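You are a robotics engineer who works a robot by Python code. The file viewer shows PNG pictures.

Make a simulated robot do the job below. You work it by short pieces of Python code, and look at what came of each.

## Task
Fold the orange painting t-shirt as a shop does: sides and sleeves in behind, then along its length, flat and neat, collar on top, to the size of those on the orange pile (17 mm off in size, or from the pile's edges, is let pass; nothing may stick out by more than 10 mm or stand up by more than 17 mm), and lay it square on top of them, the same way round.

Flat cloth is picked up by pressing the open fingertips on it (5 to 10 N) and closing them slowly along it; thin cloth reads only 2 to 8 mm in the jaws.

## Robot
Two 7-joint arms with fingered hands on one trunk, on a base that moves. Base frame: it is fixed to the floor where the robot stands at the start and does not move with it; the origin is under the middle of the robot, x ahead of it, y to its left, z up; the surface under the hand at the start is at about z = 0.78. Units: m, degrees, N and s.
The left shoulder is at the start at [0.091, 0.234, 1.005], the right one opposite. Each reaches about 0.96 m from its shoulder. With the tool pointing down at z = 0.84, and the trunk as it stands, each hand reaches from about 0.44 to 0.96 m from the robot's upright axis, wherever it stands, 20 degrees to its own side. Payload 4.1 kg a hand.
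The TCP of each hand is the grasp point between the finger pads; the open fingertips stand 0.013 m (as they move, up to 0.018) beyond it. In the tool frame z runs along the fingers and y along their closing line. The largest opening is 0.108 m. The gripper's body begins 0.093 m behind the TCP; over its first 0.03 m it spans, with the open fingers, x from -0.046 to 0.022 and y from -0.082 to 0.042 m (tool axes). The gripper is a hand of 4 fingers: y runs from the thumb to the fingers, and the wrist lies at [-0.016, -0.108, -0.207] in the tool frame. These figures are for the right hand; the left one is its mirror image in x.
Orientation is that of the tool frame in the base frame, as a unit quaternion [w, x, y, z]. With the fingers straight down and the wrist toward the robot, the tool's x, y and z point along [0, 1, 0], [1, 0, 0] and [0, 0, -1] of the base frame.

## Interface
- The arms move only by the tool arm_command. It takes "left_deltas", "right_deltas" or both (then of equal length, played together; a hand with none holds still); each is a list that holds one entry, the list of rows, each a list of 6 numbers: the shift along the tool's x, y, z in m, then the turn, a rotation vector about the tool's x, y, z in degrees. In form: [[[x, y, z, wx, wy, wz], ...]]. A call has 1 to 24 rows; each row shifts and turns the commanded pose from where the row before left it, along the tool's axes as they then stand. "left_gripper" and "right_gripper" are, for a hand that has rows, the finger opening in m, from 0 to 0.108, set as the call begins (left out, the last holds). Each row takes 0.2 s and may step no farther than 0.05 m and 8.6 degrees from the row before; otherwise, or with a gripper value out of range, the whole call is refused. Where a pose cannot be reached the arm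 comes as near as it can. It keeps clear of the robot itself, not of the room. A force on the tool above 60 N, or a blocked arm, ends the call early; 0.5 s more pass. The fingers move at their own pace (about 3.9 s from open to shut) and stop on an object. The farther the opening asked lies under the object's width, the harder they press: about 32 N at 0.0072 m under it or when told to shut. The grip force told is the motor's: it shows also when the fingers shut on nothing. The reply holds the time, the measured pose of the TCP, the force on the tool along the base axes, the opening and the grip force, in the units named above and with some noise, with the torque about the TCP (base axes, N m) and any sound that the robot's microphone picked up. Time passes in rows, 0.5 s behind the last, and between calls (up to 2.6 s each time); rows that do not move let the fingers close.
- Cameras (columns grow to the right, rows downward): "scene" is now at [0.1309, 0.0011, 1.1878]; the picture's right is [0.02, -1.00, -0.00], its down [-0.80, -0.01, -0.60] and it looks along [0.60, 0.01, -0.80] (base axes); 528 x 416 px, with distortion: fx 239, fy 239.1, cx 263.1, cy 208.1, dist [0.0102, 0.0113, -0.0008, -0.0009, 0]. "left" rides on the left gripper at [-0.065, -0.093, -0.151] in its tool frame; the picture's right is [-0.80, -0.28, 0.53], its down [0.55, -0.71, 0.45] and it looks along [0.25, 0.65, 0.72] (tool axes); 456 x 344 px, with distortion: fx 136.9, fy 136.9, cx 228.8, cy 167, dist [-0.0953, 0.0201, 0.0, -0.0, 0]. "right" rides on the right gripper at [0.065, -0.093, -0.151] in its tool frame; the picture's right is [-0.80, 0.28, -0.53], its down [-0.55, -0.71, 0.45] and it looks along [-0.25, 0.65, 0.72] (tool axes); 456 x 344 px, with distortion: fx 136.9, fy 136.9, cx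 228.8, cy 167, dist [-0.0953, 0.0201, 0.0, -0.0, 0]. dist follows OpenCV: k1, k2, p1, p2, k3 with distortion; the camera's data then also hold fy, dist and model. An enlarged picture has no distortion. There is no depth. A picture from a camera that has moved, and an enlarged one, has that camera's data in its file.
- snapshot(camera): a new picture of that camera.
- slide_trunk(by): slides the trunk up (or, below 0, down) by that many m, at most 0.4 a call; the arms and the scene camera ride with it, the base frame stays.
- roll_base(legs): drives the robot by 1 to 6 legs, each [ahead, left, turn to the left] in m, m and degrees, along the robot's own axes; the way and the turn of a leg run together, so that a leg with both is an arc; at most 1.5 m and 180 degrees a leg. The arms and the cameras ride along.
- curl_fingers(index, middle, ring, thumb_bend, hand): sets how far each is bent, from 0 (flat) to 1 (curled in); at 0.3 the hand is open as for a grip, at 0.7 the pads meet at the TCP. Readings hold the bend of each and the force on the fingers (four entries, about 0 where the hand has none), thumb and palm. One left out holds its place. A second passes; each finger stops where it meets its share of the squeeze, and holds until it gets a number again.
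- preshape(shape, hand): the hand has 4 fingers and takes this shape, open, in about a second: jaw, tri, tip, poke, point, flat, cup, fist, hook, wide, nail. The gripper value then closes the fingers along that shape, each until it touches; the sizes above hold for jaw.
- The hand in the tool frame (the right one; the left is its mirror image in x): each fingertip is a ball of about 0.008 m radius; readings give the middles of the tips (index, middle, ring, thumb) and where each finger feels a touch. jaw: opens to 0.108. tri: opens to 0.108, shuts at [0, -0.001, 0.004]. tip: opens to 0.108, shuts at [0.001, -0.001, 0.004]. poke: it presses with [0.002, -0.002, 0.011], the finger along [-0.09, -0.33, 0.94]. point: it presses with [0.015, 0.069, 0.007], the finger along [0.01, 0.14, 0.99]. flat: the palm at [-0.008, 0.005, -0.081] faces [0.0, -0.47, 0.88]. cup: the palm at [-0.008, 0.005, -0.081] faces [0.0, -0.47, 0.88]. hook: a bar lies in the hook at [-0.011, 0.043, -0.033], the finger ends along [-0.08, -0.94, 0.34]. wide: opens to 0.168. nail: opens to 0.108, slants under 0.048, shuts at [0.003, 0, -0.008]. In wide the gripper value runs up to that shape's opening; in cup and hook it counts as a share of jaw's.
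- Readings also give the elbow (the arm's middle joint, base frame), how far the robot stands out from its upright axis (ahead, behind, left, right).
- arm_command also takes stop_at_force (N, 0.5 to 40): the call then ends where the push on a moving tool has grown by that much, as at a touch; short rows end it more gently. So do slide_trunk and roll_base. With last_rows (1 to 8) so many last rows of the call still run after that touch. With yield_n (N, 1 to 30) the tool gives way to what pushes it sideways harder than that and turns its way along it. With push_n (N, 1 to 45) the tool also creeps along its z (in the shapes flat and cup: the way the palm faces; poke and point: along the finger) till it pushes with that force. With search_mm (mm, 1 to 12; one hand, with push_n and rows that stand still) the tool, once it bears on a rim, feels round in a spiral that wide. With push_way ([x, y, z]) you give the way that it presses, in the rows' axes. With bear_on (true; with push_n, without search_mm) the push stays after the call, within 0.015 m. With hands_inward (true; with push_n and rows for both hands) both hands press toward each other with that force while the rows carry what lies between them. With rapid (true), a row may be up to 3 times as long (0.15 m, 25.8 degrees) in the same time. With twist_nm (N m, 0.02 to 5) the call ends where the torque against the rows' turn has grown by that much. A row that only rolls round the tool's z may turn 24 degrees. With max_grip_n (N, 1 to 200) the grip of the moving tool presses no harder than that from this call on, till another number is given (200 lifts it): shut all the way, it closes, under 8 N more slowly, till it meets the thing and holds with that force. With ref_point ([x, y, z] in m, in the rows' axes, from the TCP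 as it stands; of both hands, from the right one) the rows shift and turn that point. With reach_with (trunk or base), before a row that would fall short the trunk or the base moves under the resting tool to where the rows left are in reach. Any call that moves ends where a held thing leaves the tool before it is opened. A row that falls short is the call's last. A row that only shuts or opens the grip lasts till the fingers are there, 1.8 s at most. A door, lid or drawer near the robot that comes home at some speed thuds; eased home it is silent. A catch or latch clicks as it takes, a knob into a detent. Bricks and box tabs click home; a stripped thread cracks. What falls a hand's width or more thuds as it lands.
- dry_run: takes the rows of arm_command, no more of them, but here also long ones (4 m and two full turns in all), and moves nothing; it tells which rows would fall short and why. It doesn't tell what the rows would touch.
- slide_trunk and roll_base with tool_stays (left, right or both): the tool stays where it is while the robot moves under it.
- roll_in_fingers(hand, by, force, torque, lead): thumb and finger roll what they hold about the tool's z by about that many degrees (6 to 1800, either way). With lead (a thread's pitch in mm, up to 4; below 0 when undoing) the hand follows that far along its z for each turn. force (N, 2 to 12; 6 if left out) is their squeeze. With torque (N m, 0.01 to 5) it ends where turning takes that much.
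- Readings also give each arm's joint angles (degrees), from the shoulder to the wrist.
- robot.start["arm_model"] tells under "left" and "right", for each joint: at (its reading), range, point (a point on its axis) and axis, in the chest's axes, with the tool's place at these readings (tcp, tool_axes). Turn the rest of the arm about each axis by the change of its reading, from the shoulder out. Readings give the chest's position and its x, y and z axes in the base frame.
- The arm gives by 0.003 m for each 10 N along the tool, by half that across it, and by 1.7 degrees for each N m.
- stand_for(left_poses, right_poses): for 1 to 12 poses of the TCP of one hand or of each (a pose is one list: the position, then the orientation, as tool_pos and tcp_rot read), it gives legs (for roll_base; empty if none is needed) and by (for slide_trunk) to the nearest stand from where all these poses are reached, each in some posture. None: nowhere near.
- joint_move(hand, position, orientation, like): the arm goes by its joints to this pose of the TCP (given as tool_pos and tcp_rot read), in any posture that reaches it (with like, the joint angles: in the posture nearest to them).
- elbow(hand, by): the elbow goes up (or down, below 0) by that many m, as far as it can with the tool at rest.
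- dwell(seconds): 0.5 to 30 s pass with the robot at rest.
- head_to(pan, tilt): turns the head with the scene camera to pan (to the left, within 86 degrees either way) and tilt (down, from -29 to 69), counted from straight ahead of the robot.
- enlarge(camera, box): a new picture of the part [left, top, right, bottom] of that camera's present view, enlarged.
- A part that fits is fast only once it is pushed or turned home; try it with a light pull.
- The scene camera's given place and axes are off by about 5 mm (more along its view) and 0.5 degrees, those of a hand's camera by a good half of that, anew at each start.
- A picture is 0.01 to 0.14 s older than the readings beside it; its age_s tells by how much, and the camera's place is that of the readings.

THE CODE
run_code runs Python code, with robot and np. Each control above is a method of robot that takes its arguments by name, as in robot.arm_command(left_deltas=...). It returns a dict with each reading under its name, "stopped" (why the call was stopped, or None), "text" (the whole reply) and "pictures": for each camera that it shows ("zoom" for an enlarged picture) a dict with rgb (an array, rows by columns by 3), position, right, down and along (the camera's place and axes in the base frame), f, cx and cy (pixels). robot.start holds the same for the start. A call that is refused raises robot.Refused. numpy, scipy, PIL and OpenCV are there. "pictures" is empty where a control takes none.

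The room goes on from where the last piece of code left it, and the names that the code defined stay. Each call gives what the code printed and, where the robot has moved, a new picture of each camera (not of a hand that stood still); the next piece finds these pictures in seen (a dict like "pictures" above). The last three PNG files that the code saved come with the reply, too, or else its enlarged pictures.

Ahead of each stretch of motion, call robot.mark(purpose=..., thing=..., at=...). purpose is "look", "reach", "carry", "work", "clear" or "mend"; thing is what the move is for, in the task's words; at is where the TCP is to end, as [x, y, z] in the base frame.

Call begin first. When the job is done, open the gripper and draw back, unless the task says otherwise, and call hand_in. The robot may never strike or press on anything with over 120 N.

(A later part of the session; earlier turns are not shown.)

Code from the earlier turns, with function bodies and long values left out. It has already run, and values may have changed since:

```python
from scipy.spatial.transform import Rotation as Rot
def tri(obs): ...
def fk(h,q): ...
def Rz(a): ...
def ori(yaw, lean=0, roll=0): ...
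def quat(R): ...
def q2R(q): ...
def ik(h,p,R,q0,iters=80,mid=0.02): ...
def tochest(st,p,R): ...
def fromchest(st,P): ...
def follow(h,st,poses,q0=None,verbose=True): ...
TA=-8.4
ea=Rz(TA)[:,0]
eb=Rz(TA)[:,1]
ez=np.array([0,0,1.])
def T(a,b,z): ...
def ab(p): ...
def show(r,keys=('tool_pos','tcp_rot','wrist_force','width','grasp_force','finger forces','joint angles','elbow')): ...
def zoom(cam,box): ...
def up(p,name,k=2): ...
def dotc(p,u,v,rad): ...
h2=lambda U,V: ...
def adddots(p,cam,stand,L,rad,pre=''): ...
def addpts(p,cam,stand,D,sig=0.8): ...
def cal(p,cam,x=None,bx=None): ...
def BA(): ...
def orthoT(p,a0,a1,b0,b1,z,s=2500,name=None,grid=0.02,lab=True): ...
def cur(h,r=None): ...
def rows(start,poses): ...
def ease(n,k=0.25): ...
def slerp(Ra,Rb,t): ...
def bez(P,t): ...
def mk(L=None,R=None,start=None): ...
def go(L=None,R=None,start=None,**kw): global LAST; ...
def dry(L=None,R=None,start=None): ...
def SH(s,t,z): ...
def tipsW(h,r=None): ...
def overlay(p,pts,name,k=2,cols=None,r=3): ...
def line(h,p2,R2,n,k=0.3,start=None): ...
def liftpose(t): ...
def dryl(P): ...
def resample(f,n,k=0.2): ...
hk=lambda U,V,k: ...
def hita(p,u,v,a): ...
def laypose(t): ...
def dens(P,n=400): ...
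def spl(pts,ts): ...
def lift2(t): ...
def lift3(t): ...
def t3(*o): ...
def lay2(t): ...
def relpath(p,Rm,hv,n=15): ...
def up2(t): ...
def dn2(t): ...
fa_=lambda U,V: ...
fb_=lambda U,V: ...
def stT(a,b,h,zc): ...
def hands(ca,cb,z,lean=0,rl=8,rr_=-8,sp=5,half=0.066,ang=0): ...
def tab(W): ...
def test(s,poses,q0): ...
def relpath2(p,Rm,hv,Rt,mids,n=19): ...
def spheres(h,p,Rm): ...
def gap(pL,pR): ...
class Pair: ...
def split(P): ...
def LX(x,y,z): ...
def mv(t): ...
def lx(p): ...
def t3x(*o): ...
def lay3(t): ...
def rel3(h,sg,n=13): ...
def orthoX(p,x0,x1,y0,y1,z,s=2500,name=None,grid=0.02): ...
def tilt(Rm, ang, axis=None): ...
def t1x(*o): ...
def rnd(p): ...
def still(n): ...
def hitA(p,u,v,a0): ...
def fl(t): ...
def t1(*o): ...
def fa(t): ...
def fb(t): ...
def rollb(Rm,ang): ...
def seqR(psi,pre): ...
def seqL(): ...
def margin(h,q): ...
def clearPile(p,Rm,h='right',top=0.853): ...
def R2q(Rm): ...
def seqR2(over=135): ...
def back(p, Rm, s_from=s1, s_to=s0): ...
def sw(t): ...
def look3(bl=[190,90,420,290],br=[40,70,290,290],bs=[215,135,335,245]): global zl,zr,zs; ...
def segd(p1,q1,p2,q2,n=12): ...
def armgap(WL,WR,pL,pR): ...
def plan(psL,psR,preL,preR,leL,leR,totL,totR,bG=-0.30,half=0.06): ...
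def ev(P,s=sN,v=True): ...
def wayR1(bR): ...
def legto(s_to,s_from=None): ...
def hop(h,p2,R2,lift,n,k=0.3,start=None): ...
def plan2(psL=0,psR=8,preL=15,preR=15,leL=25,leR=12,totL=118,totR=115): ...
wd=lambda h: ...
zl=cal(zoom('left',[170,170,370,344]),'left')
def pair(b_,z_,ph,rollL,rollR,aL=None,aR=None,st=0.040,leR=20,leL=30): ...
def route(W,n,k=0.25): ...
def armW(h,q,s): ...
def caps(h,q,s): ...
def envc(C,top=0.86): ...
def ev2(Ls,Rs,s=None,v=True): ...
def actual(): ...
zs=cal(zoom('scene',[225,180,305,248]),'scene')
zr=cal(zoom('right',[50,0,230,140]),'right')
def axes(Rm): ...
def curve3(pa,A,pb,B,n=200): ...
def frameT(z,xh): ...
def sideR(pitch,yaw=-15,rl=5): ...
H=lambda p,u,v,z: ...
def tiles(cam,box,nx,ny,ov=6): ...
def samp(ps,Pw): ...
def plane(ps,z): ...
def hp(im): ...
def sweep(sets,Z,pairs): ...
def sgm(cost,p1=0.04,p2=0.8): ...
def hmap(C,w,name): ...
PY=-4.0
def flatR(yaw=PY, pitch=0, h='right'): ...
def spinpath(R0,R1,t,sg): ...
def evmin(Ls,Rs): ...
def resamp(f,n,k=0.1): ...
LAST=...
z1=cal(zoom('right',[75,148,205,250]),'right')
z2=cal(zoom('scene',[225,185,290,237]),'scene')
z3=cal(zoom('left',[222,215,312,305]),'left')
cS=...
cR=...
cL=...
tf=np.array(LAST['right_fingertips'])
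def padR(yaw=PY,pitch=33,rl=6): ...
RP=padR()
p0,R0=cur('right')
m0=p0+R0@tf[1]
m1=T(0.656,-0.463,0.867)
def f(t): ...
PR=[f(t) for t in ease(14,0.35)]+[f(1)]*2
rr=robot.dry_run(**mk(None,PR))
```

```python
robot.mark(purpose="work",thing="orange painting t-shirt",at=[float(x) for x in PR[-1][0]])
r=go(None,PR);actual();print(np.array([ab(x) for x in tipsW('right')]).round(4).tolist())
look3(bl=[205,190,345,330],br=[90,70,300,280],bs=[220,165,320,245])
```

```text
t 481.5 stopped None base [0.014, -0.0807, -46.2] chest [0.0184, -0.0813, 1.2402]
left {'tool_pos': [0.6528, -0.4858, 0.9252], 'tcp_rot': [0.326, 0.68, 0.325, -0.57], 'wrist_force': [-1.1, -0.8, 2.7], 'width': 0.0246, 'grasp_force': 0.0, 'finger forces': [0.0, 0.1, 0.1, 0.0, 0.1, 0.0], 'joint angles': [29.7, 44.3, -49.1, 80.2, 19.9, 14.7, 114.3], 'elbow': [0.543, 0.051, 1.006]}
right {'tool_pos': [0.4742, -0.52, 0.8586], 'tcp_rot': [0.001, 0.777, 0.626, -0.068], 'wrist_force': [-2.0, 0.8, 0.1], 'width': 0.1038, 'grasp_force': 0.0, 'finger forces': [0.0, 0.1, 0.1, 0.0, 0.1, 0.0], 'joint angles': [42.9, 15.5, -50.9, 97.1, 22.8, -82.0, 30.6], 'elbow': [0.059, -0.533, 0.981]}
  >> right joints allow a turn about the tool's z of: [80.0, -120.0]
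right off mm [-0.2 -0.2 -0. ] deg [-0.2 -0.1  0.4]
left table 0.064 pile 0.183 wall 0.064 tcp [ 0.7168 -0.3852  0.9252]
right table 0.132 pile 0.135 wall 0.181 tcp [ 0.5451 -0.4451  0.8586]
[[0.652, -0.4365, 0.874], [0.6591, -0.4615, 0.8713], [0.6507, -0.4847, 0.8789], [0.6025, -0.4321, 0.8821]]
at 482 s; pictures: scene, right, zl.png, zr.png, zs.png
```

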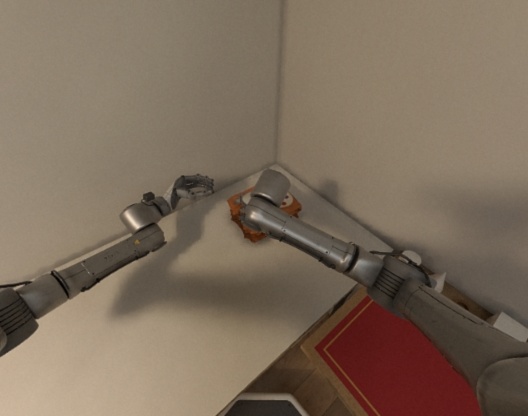

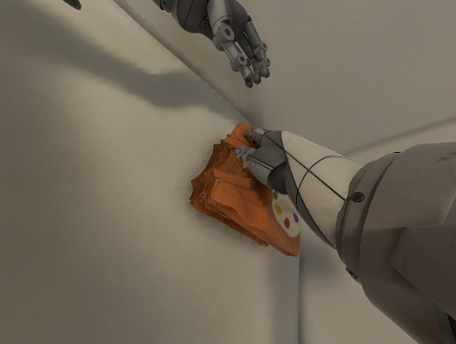

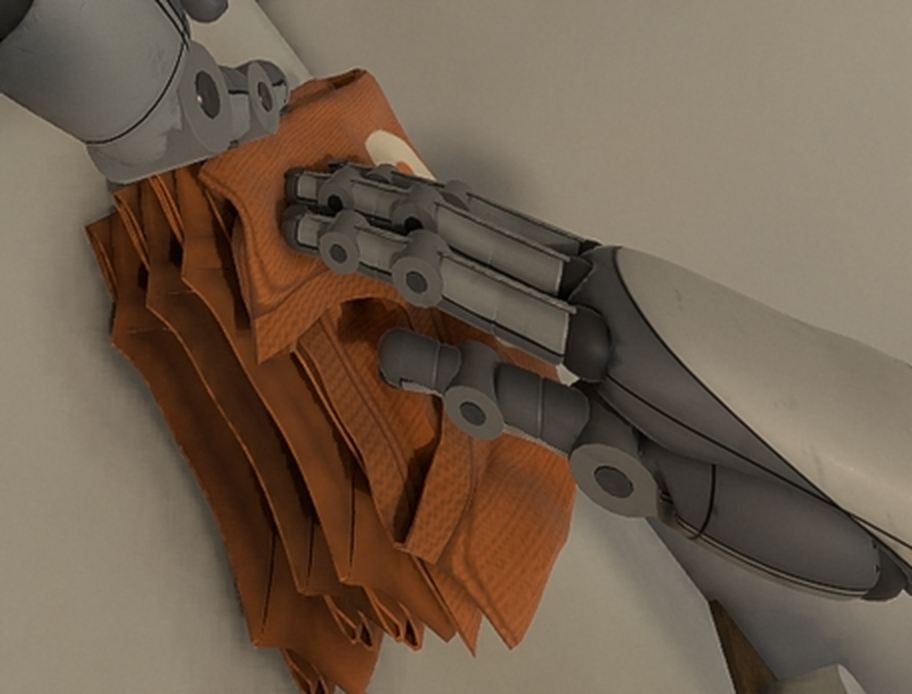

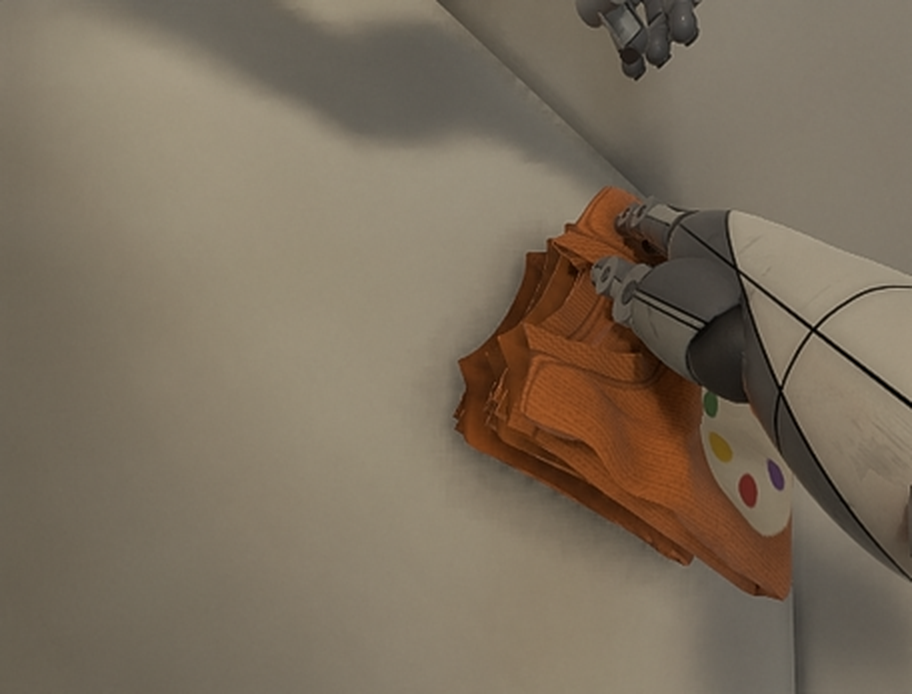

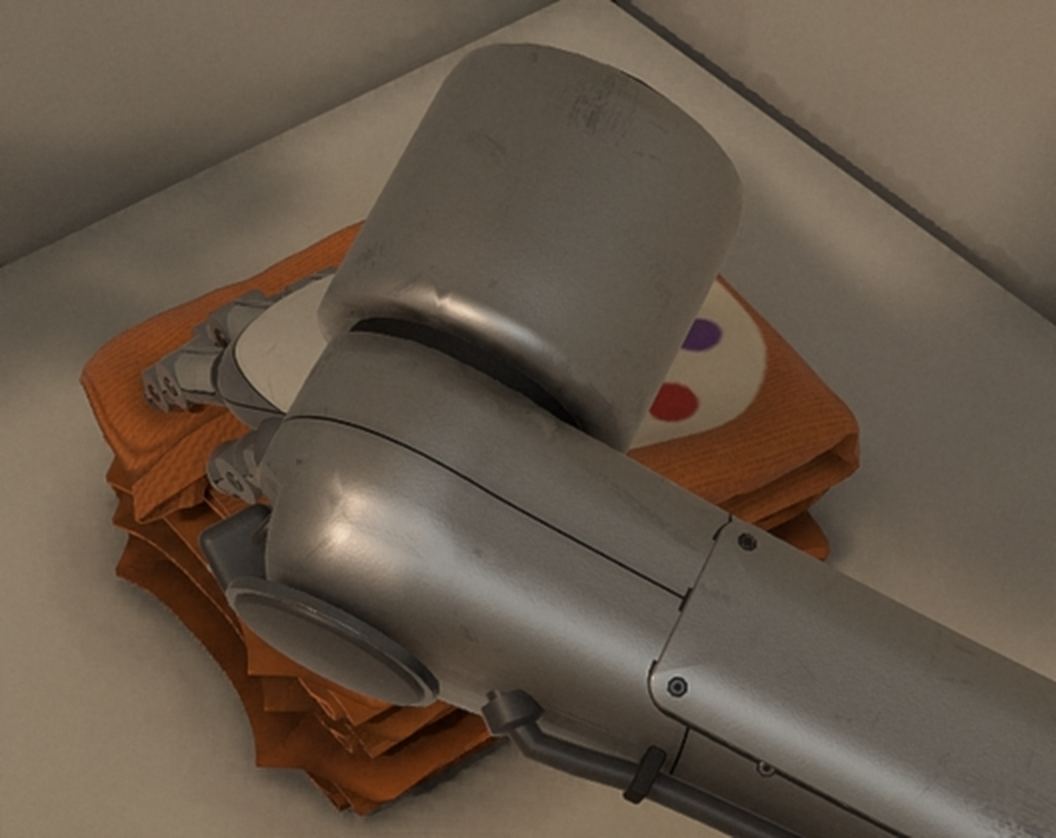

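```python
s=robot.snapshot(camera='left');print(s['text'][:600])
print(np.array(LAST['right_fingertips']),tf)
print(np.array([ab(x) for x in tipsW('right')]).round(4).tolist())
print([k for k in LAST.keys() if 'right' in k])
z3=cal(zoom('left',[215,200,295,275]),'left');up(z3,'c.png',2)
```

```text
taken
[[ 0.0137  0.1044 -0.0258]
 [-0.0104  0.1134 -0.0213]
 [-0.0348  0.1061 -0.0257]
 [ 0.0141  0.0542 -0.0298]] [[ 0.0123  0.1016 -0.0241]
 [-0.0111  0.1107 -0.0169]
 [-0.0352  0.0991 -0.0187]
 [ 0.013   0.0501 -0.0258]]
[[0.652, -0.4365, 0.874], [0.6591, -0.4615, 0.8713], [0.6507, -0.4847, 0.8789], [0.6025, -0.4321, 0.8821]]
['right_tool_pos', 'right_tcp_rot', 'right_wrist_force', 'right_mean force', 'right_wrist_torque', 'right_width', 'right_grasp_force', 'right_shape', 'right_bend', 'right_finger forces', 'right_fingertips', 'right_joint angles', 'right_elbow', "right joints allow a turn about the tool's z of"]
at 482 s; pictures: c.png
```

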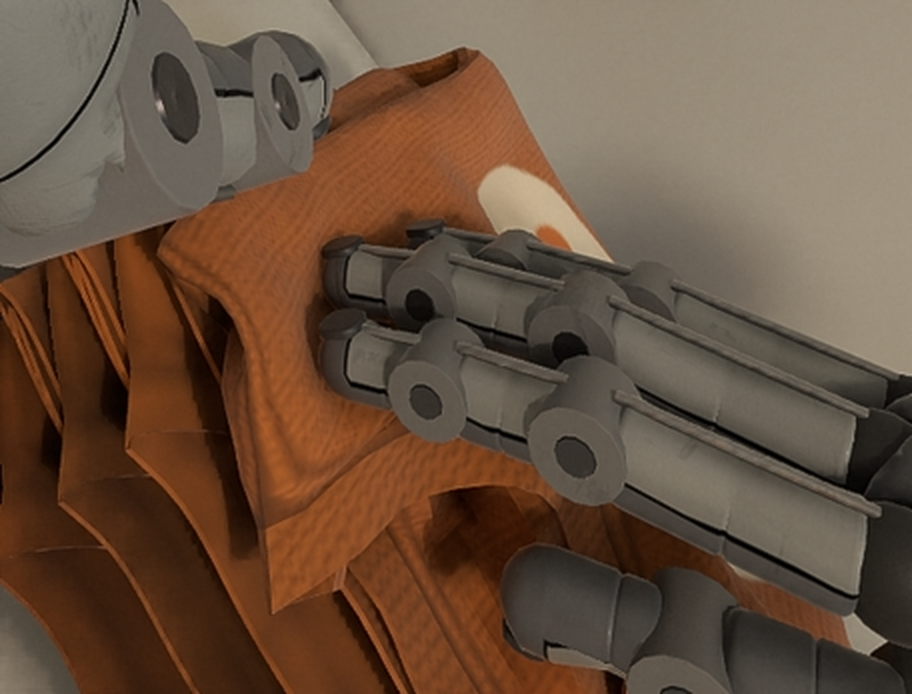

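```python
tf=np.array(LAST['right_fingertips'])
RP=padR(PY,31,1);print((np.array([Rz(-TA)@RP@t for t in tf])-Rz(-TA)@RP@tf[1]).round(4))
p0,R0=cur('right');m0=p0+R0@tf[1];m1=T(0.660,-0.4615,0.861)
def g(t):
    Rm=slerp(R0,RP,t);return (m0+(m1-m0)*t-Rm@tf[1],Rm)
PR=[g(t) for t in ease(4,0.35)]+[g(1)]*2
robot.mark(purpose="work",thing="orange painting t-shirt",at=[float(x) for x in PR[-1][0]])
r=go(None,PR);print(r['right_mean force'],np.array([ab(x) for x in tipsW('right')]).round(4).tolist())
z3=cal(zoom('left',[215,200,295,275]),'left');up(z3,'c.png',2)
```

```text
[[-0.007   0.0247  0.0045]
 [ 0.      0.      0.    ]
 [-0.0087 -0.0238  0.0052]
 [-0.0568  0.0287  0.0111]]
t 482.8 stopped None base [0.014, -0.0807, -46.2] chest [0.0183, -0.0813, 1.2402]
left {'tool_pos': [0.6529, -0.4857, 0.9251], 'tcp_rot': [0.326, 0.68, 0.325, -0.57], 'wrist_force': [-1.3, -2.2, 3.2], 'width': 0.0246, 'grasp_force': 0.0, 'finger forces': [0.0, 0.0, 0.1, 0.0, 0.1, 0.0], 'joint angles': [29.7, 44.3, -49.1, 80.2, 19.9, 14.7, 114.3], 'elbow': [0.543, 0.051, 1.006]}
right {'tool_pos': [0.4763, -0.5187, 0.8461], 'tcp_rot': [-0.015, 0.781, 0.624, -0.024], 'wrist_force': [-2.6, 1.3, 0.4], 'width': 0.1038, 'grasp_force': 0.1, 'finger forces': [0.0, 0.1, 0.0, 0.0, 0.0, 0.0], 'joint angles': [40.6, 15.7, -49.0, 96.5, 24.4, -77.3, 30.3], 'elbow': [0.048, -0.529, 0.971]}
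  >> right joints allow a turn about the tool's z of: [90.0, -120.0]
right off mm [ 0.3 -0.2  0.7] deg [-0.1  0.1 -0.3]
[-2.05, 1.06, 0.22] [[0.6534, -0.4375, 0.866], [0.6603, -0.4623, 0.8615], [0.6514, -0.486, 0.8667], [0.6036, -0.4332, 0.8727]]
at 483 s; pictures: scene, right, c.png
```

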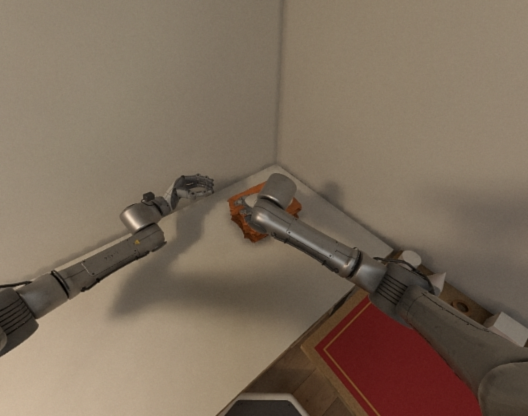

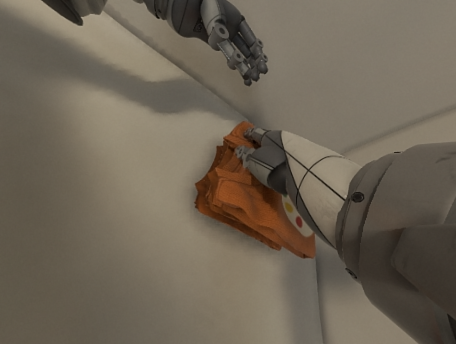

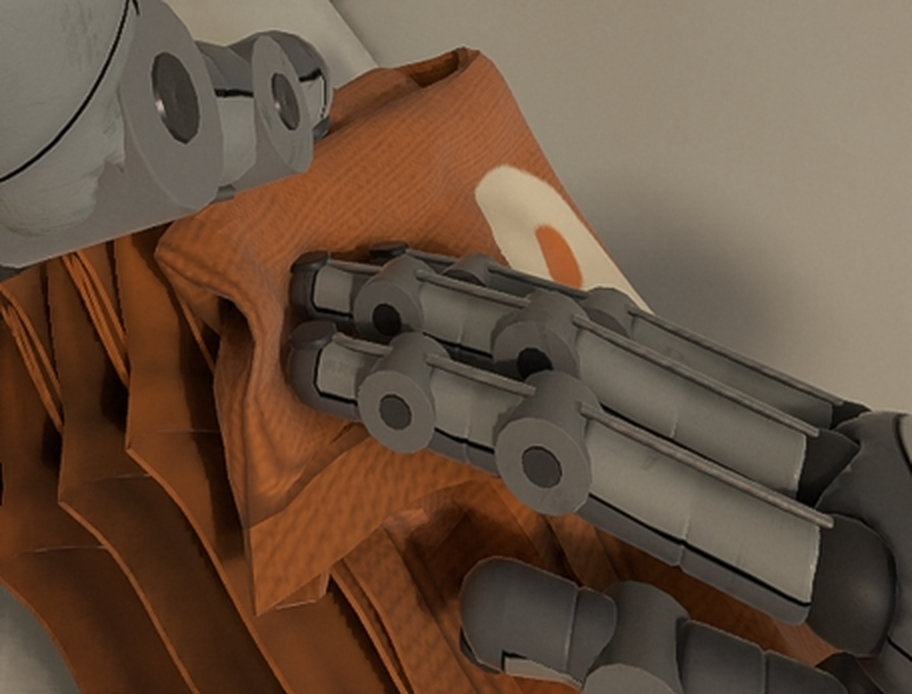

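```python
p0,R0=cur('right');eA=Rz(PY)@ea;eB=Rz(PY)@eb
PR=[(p0-ez*0.003,R0),(p0-ez*0.005+eA*0.001,R0)]+[(p0-ez*0.005+eA*(0.001+0.015*t),R0) for t in ease(6,0.3)]+[(p0-ez*0.005+eA*0.016,R0)]*2
robot.mark(purpose="work",thing="orange painting t-shirt",at=[float(x) for x in PR[-1][0]])
r=go(None,PR);print(r['right_mean force'],np.array([ab(x) for x in tipsW('right')]).round(4).tolist())
z3=cal(zoom('left',[215,200,295,275]),'left');up(z3,'c.png',2)
z2=cal(zoom('scene',[222,185,282,232]),'scene');up(z2,'b.png',2)
z4=cal(zoom('left',[205,200,335,330]),'left');up(z4,'a.png',2)
```

```text
t 485.4 stopped None base [0.014, -0.0808, -46.2] chest [0.0177, -0.081, 1.2402]
left {'tool_pos': [0.6526, -0.4857, 0.9254], 'tcp_rot': [0.326, 0.68, 0.325, -0.57], 'wrist_force': [-1.6, -2.8, 3.8], 'width': 0.0246, 'grasp_force': 0.0, 'finger forces': [0.0, 0.0, 0.0, 0.0, 0.0, 0.1], 'joint angles': [29.8, 44.2, -49.2, 80.1, 19.9, 14.7, 114.3], 'elbow': [0.543, 0.051, 1.006]}
right {'tool_pos': [0.4914, -0.522, 0.8424], 'tcp_rot': [-0.01, 0.781, 0.624, -0.021], 'wrist_force': [-4.0, 1.8, 3.6], 'width': 0.1038, 'grasp_force': 0.0, 'finger forces': [0.0, 0.0, 0.0, 0.0, 0.1, 0.0], 'joint angles': [41.7, 14.5, -49.1, 93.0, 24.1, -75.0, 29.8], 'elbow': [0.058, -0.526, 0.975]}
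  >> right joints allow a turn about the tool's z of: [90.0, -100.0]
right off mm [-0.5  0.1  1.3] deg [-0.2 -0.6  0. ]
[-4.27, 1.85, 2.98] [[0.6685, -0.4385, 0.8635], [0.6754, -0.4649, 0.8579], [0.6666, -0.487, 0.8643], [0.6187, -0.4342, 0.8696]]
at 485 s; pictures: scene, right, c.png, b.png, a.png
```

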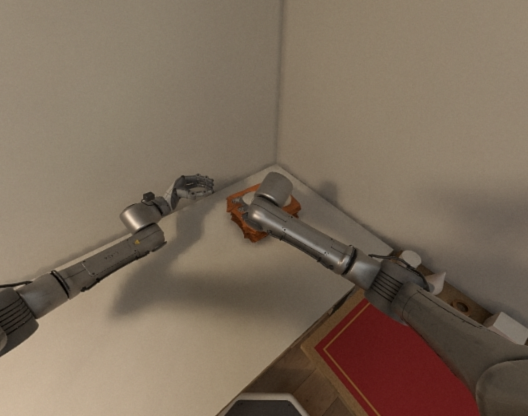

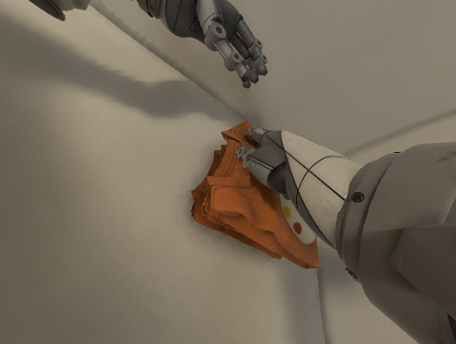

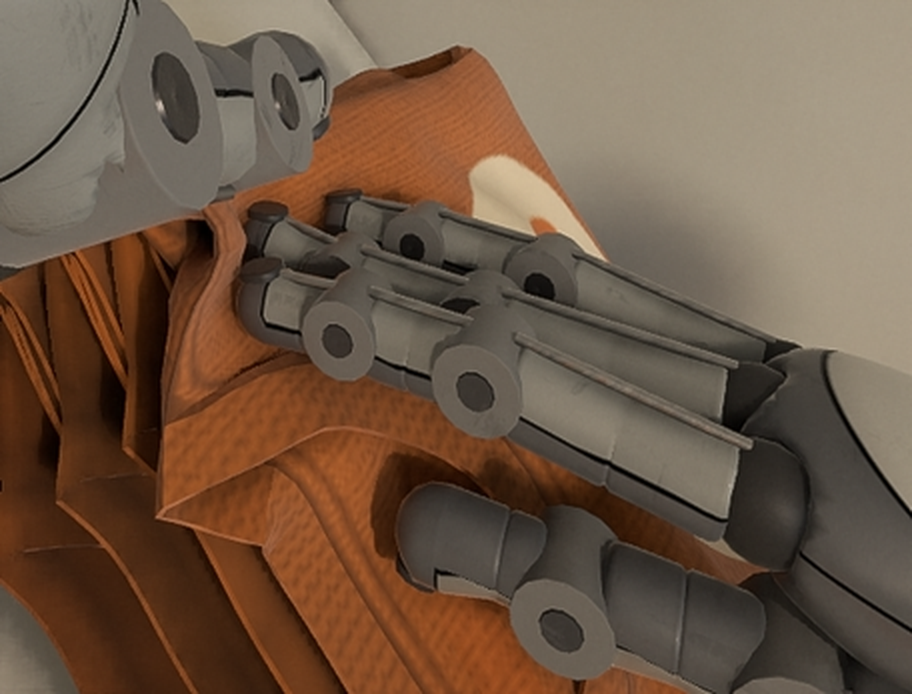

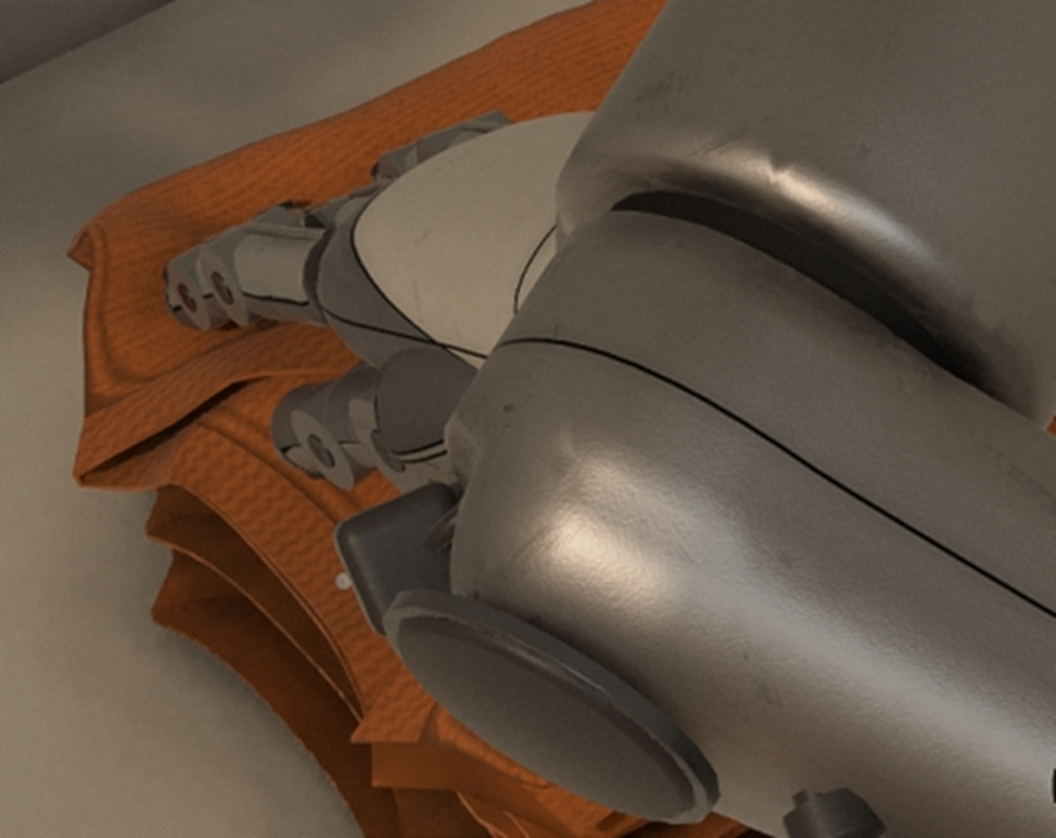

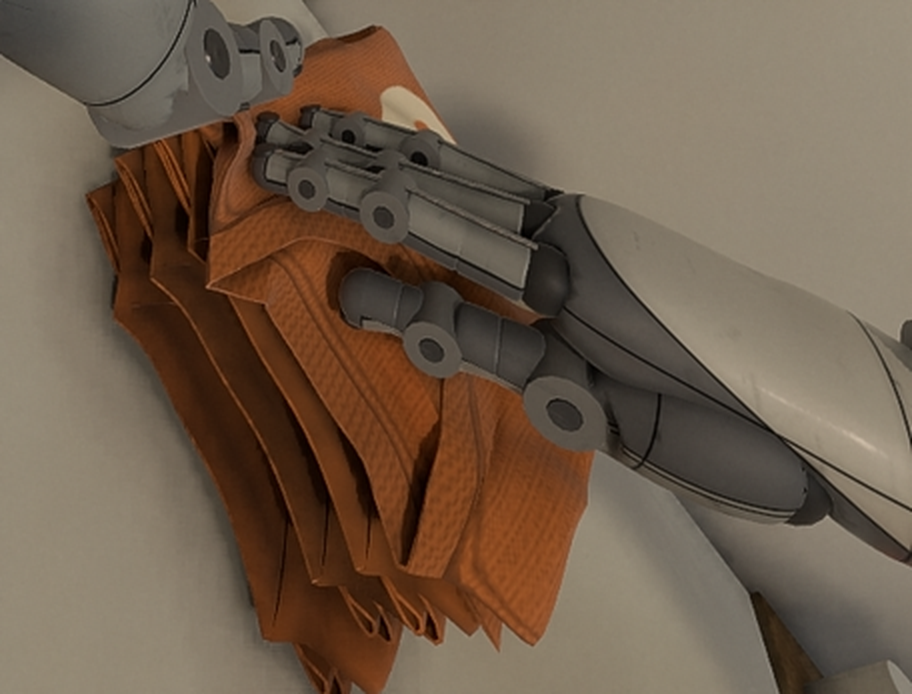

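```python
print('far tip',t3((z2,77,482),(z3,160,517)))
print('near tip',t3((z2,355,740),(z4,403,567)))
print('far shoulder',H(z2,68,252,0.86),H(z2,85,232,0.87),t3((z2,88,235),(z3,215,212)))
print('near shoulder',H(z4,534,644,0.857))
print('pile tips',t3((z2,147,530),(z3,58,500)),t3((z2,152,612),(z4,113,314)))
```

```text
far tip (array([ 0.6533, -0.3972,  0.8459]), array([0.3, 0.3]))
near tip (array([ 0.5649, -0.4036,  0.8482]), array([0.3, 0.3]))
far shoulder [ 0.6966 -0.4234  0.86  ] [ 0.6899 -0.4247  0.87  ] (array([ 0.6872, -0.424 ,  0.8719]), array([0.2, 0.2]))
near shoulder [ 0.5234 -0.4242  0.857 ]
pile tips (array([ 0.6624, -0.4146,  0.8116]), array([0.6, 0.6])) (array([ 0.6601, -0.4119,  0.7902]), array([0.4, 0.4]))
at 485 s; pictures: none, as the robot has not moved
```

```python
p0,R0=cur('right');m0=p0+R0@tf[1];m1=T(0.660,-0.565,0.905)
PR=[(bez([m0,m0+ez*0.06,m1+ez*0.035+eb*0.02,m1],t)-RP@tf[1],RP) for t in ease(9,0.35)]
evmin([cur('left')]*len(PR),PR)
robot.mark(purpose="reach",thing="orange painting t-shirt",at=[float(x) for x in PR[-1][0]])
r=go(None,PR);actual()
look3(bl=[205,190,345,330],br=[120,70,300,280],bs=[220,170,310,245])
```

```text
l err 0.0 min margin,tb,pl,wl,hand [56.     0.095  0.185  0.063  0.095]
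r err 0.0 min margin,tb,pl,wl,hand [44.     0.189  0.12   0.066  0.065]
gap 0.098
t 487.8 stopped None base [0.014, -0.0807, -46.2] chest [0.0183, -0.0818, 1.2402]
left {'tool_pos': [0.6528, -0.4858, 0.9252], 'tcp_rot': [0.326, 0.68, 0.325, -0.57], 'wrist_force': [-2.3, -3.0, 3.2], 'width': 0.0246, 'grasp_force': 0.1, 'finger forces': [0.0, 0.0, 0.0, 0.0, 0.1, 0.1], 'joint angles': [29.7, 44.3, -49.1, 80.3, 19.9, 14.7, 114.3], 'elbow': [0.543, 0.051, 1.006]}
right {'tool_pos': [0.4618, -0.6208, 0.8874], 'tcp_rot': [-0.021, 0.778, 0.627, -0.026], 'wrist_force': [-2.4, 1.6, 0.1], 'width': 0.1038, 'grasp_force': 0.0, 'finger forces': [0.0, 0.0, 0.0, 0.0, 0.0, 0.0], 'joint angles': [45.2, 22.6, -41.1, 92.7, 36.0, -76.7, 20.6], 'elbow': [0.037, -0.575, 1.009]}
  >> right joints allow a turn about the tool's z of: [120.0, -90.0]
right off mm [ 0.9  0.1 -2. ] deg [0.4 0.7 0.1]
left table 0.065 pile 0.183 wall 0.064 tcp [ 0.7168 -0.3852  0.9252]
right table 0.161 pile 0.163 wall 0.137 tcp [ 0.5475 -0.5467  0.8874]
at 488 s; pictures: scene, right, zl.png, zr.png, zs.png
```

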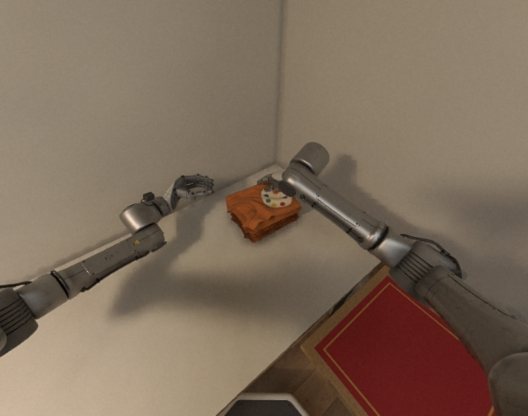

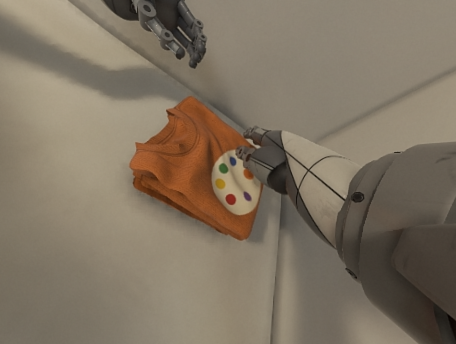

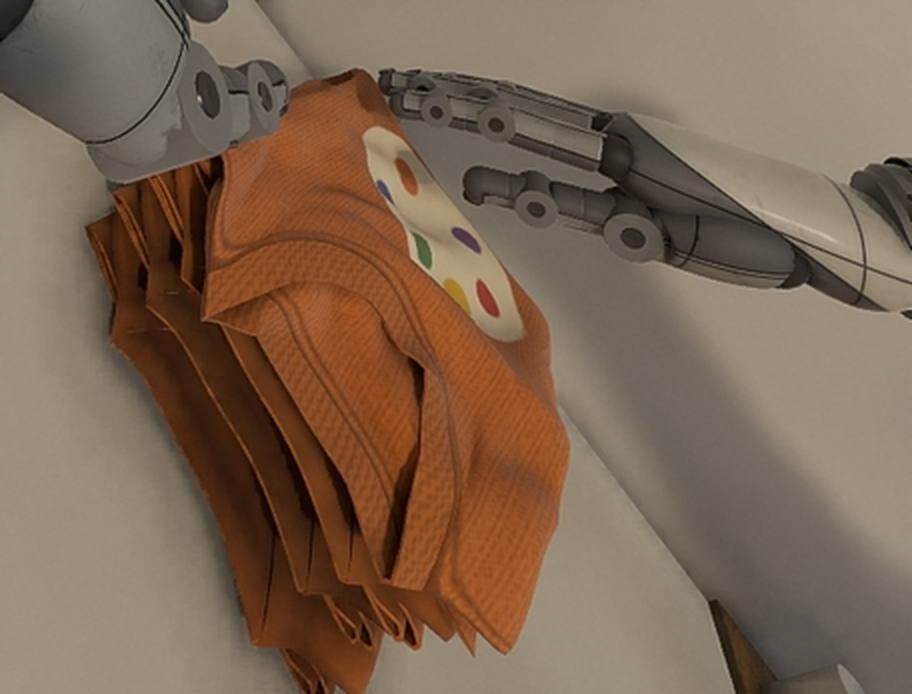

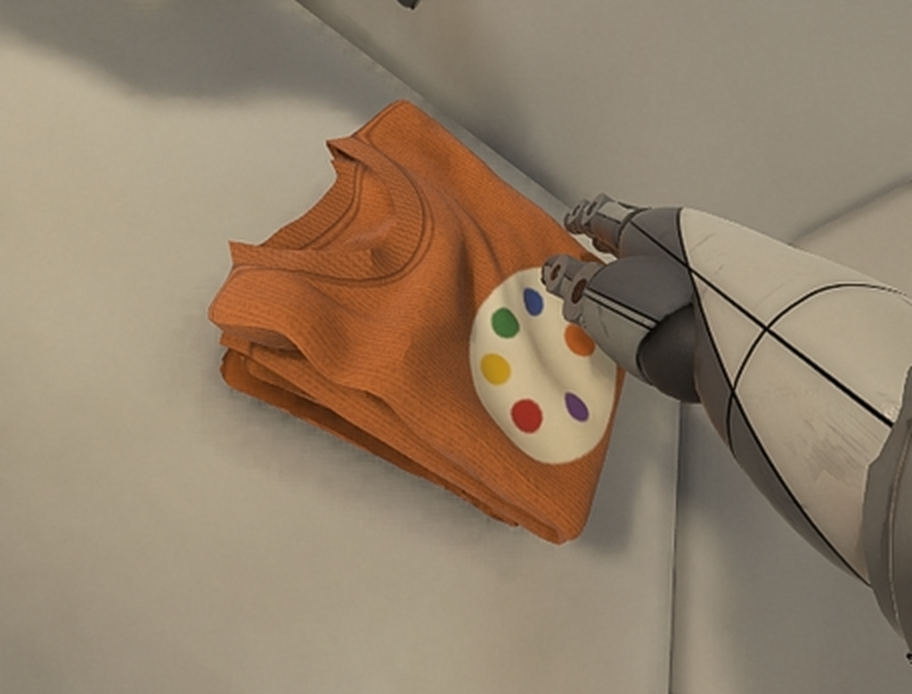

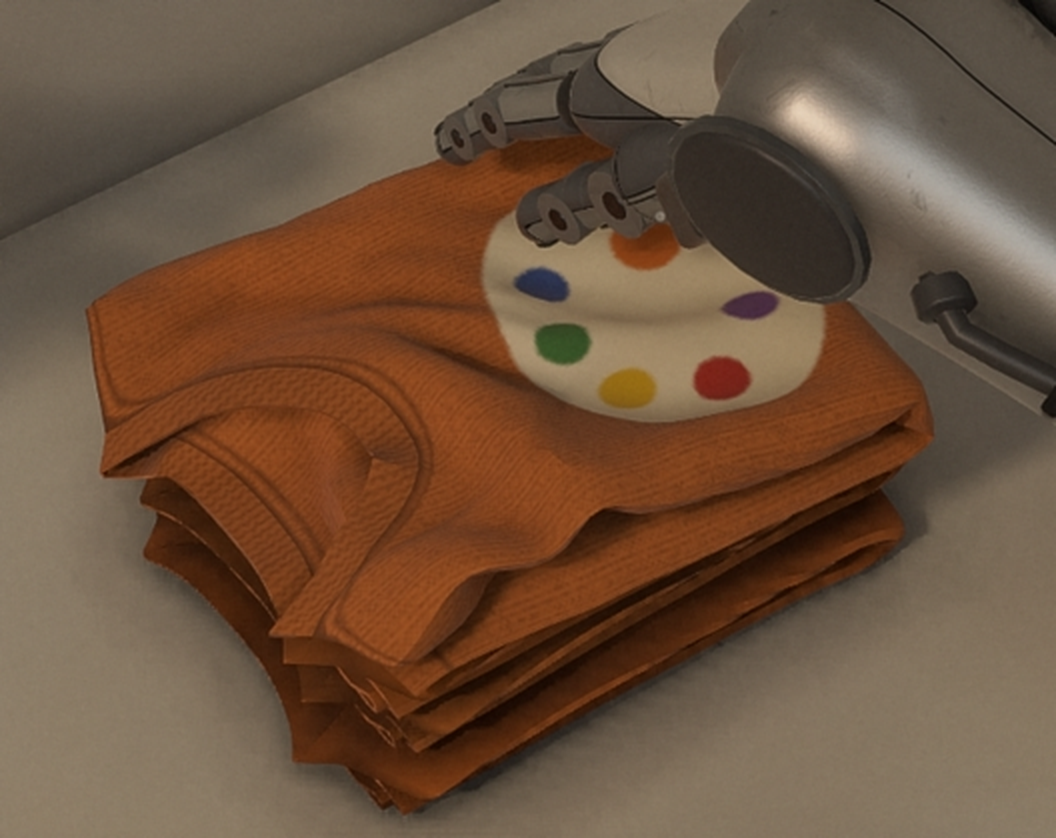

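```python
print('far tip',t3((zs,102,474),(zl,203,319)),t3((zs,102,474),(zr,327,141)))
print('near tip',t3((zs,271,634),(zl,386,582)),t3((zs,271,634),(zr,229,242)))
print('far shoulder',t3((zs,88,308),(zr,400,101)))
print('near shoulder',t3((zs,405,665),(zl,505,655)),t3((zs,405,665),(zr,210,318)))
print('edge waves',t3((zs,495,574),(zr,300,348)),t3((zs,545,560),(zr,330,382)),t3((zs,603,511),(zr,380,395)),t3((zs,603,511),(zl,568,440)))
print('near fold',t3((zs,932,435),(zr,562,544)))
print('collar kink',t3((zs,371,457),(zr,373,250)),t3((zs,371,457),(zl,424,368)))
for nm,a_,b_ in (('orange',(645,245),(582,339)),('purple',(750,305),(576,407)),('red',(722,377),(527,415)),('blue',(542,285),(533,302)),('green',(563,343),(505,322)),('yellow',(627,387),(495,369))): print(nm,t3((zs,*a_),(zr,*b_)))
z1=cal(zoom('right',[130,135,225,215]),'right');up(z1,'a.png',2)
z3=cal(zoom('left',[215,200,285,260]),'left');up(z3,'c.png',2)
orthoT(zs,0.48,0.72,-0.67,-0.38,0.865,3000,'o.png')
```

```text
far tip (array([ 0.6516, -0.3981,  0.845 ]), array([0.4, 0.4])) (array([ 0.655 , -0.3996,  0.8431]), array([1.1, 1.1]))
near tip (array([ 0.5645, -0.4028,  0.849 ]), array([0., 0.])) (array([ 0.5659, -0.4033,  0.8476]), array([0.4, 0.4]))
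far shoulder (array([ 0.6917, -0.4213,  0.8712]), array([0.7, 0.7]))
near shoulder (array([ 0.525 , -0.4221,  0.8578]), array([0.9, 0.9])) (array([ 0.5265, -0.4223,  0.8588]), array([1.4, 1.4]))
edge waves (array([ 0.5278, -0.4562,  0.872 ]), array([0.5, 0.5])) (array([ 0.5226, -0.4718,  0.871 ]), array([0.9, 0.9])) (array([ 0.5226, -0.4912,  0.8795]), array([0.5, 0.5])) (array([ 0.5213, -0.4911,  0.8843]), array([2.6, 2.6]))
near fold (array([ 0.5053, -0.6103,  0.8494]), array([0.9, 0.9]))
collar kink (array([ 0.5892, -0.4568,  0.868 ]), array([0.1, 0.1])) (array([ 0.5845, -0.4537,  0.8731]), array([0.5, 0.5]))
orange (array([ 0.641 , -0.6061,  0.8332]), array([1., 1.]))
purple (array([ 0.5689, -0.5892,  0.8686]), array([0.5, 0.5]))
red (array([ 0.5522, -0.5632,  0.8656]), array([0.2, 0.2]))
blue (array([ 0.6264, -0.5504,  0.8566]), array([0.2, 0.2]))
green (array([ 0.597 , -0.5355,  0.8626]), array([0.6, 0.6]))
yellow (array([ 0.5683, -0.539 ,  0.863 ]), array([0.5, 0.5]))
at 488 s; pictures: a.png, c.png, o.png
```

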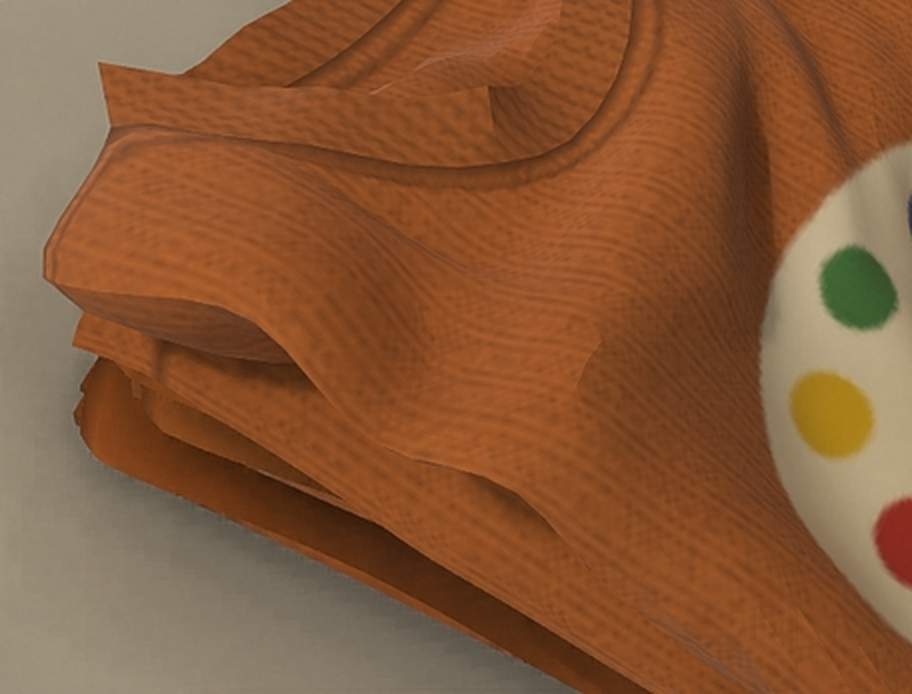

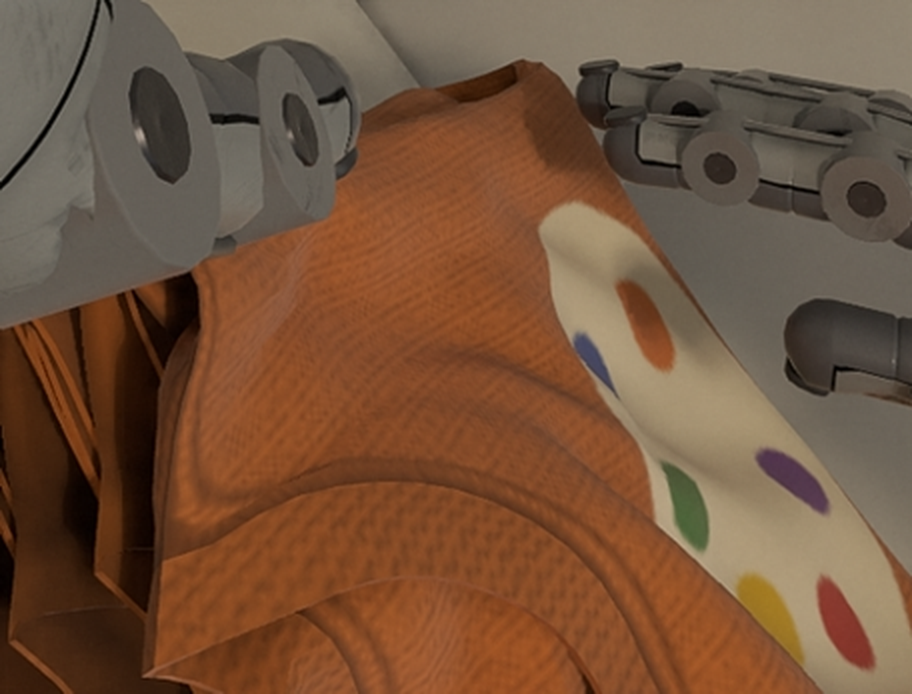

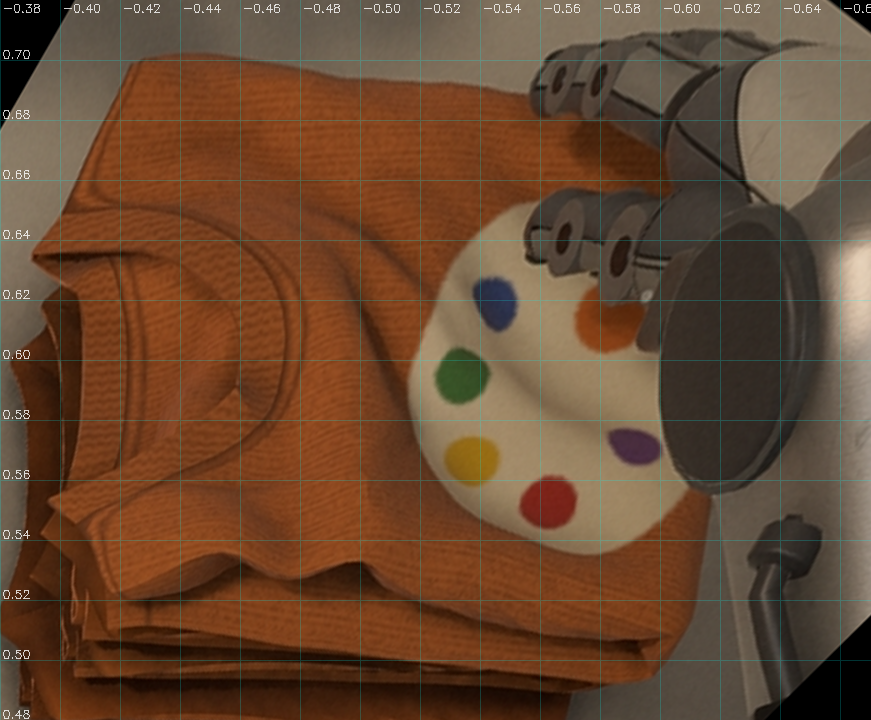

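```python
tf=np.array(LAST['right_fingertips'])
RQ=padR(PY,21,0);print((np.array([Rz(-TA)@RQ@t for t in tf])-Rz(-TA)@RQ@tf[1]).round(4))
p0,R0=cur('right');m0=p0+R0@tf[1];m1=T(0.640,-0.553,0.8555)
def g(t):
    Rm=slerp(R0,RQ,min(1,t/0.7));return (bez([m0,m1+ez*0.04,m1+ez*0.025,m1],t)-Rm@tf[1],Rm)
PR=[g(t) for t in ease(8,0.35)]+[g(1)]*2
evmin([cur('left')]*len(PR),PR)
robot.mark(purpose="work",thing="orange painting t-shirt",at=[float(x) for x in PR[-1][0]])
r=go(None,PR);actual();print(r['right_mean force'],np.array([ab(x) for x in tipsW('right')]).round(4).tolist())
look3(bl=[205,190,345,330],br=[120,70,300,280],bs=[220,170,310,245])
```

```text
[[-0.009   0.0265  0.003 ]
 [ 0.      0.      0.    ]
 [-0.0107 -0.022   0.0031]
 [-0.0592  0.0304  0.0008]]
l err 0.0 min margin,tb,pl,wl,hand [57.     0.095  0.185  0.063  0.095]
r err 0.0 min margin,tb,pl,wl,hand [44.     0.153  0.101  0.073  0.035]
gap 0.173
t 490.3 stopped None base [0.014, -0.0807, -46.2] chest [0.0174, -0.0812, 1.2402]
left {'tool_pos': [0.6522, -0.4861, 0.9253], 'tcp_rot': [0.326, 0.68, 0.325, -0.57], 'wrist_force': [-1.2, -3.3, 1.9], 'width': 0.0246, 'grasp_force': 0.0, 'finger forces': [0.0, 0.0, 0.0, 0.0, 0.1, 0.1], 'joint angles': [29.8, 44.2, -49.2, 80.1, 19.9, 14.7, 114.3], 'elbow': [0.543, 0.05, 1.006]}
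right {'tool_pos': [0.4467, -0.6049, 0.8227], 'tcp_rot': [0.054, 0.777, 0.625, 0.044], 'wrist_force': [-2.6, 1.3, 3.9], 'width': 0.0, 'grasp_force': 0.0, 'finger forces': [0.1, 0.1, 0.1, 0.0, 0.1, 0.0], 'joint angles': [32.3, 22.6, -41.7, 96.1, 24.4, -59.6, 20.4], 'elbow': [-0.023, -0.538, 0.951]}
  >> right joints allow a turn about the tool's z of: [100.0, -140.0]
right off mm [ 0.5 -0.1  2.6] deg [-0.2 -1.   0. ]
left table 0.064 pile 0.182 wall 0.064 tcp [ 0.7162 -0.3856  0.9253]
right table 0.102 pile 0.103 wall 0.164 tcp [ 0.5303 -0.5332  0.8227]
[-2.6, 1.09, 4.05] [[0.6299, -0.5264, 0.8641], [0.6398, -0.5528, 0.8599], [0.6291, -0.5749, 0.8629], [0.5803, -0.5228, 0.8612]]
at 490 s; pictures: scene, right, zl.png, zr.png, zs.png
```

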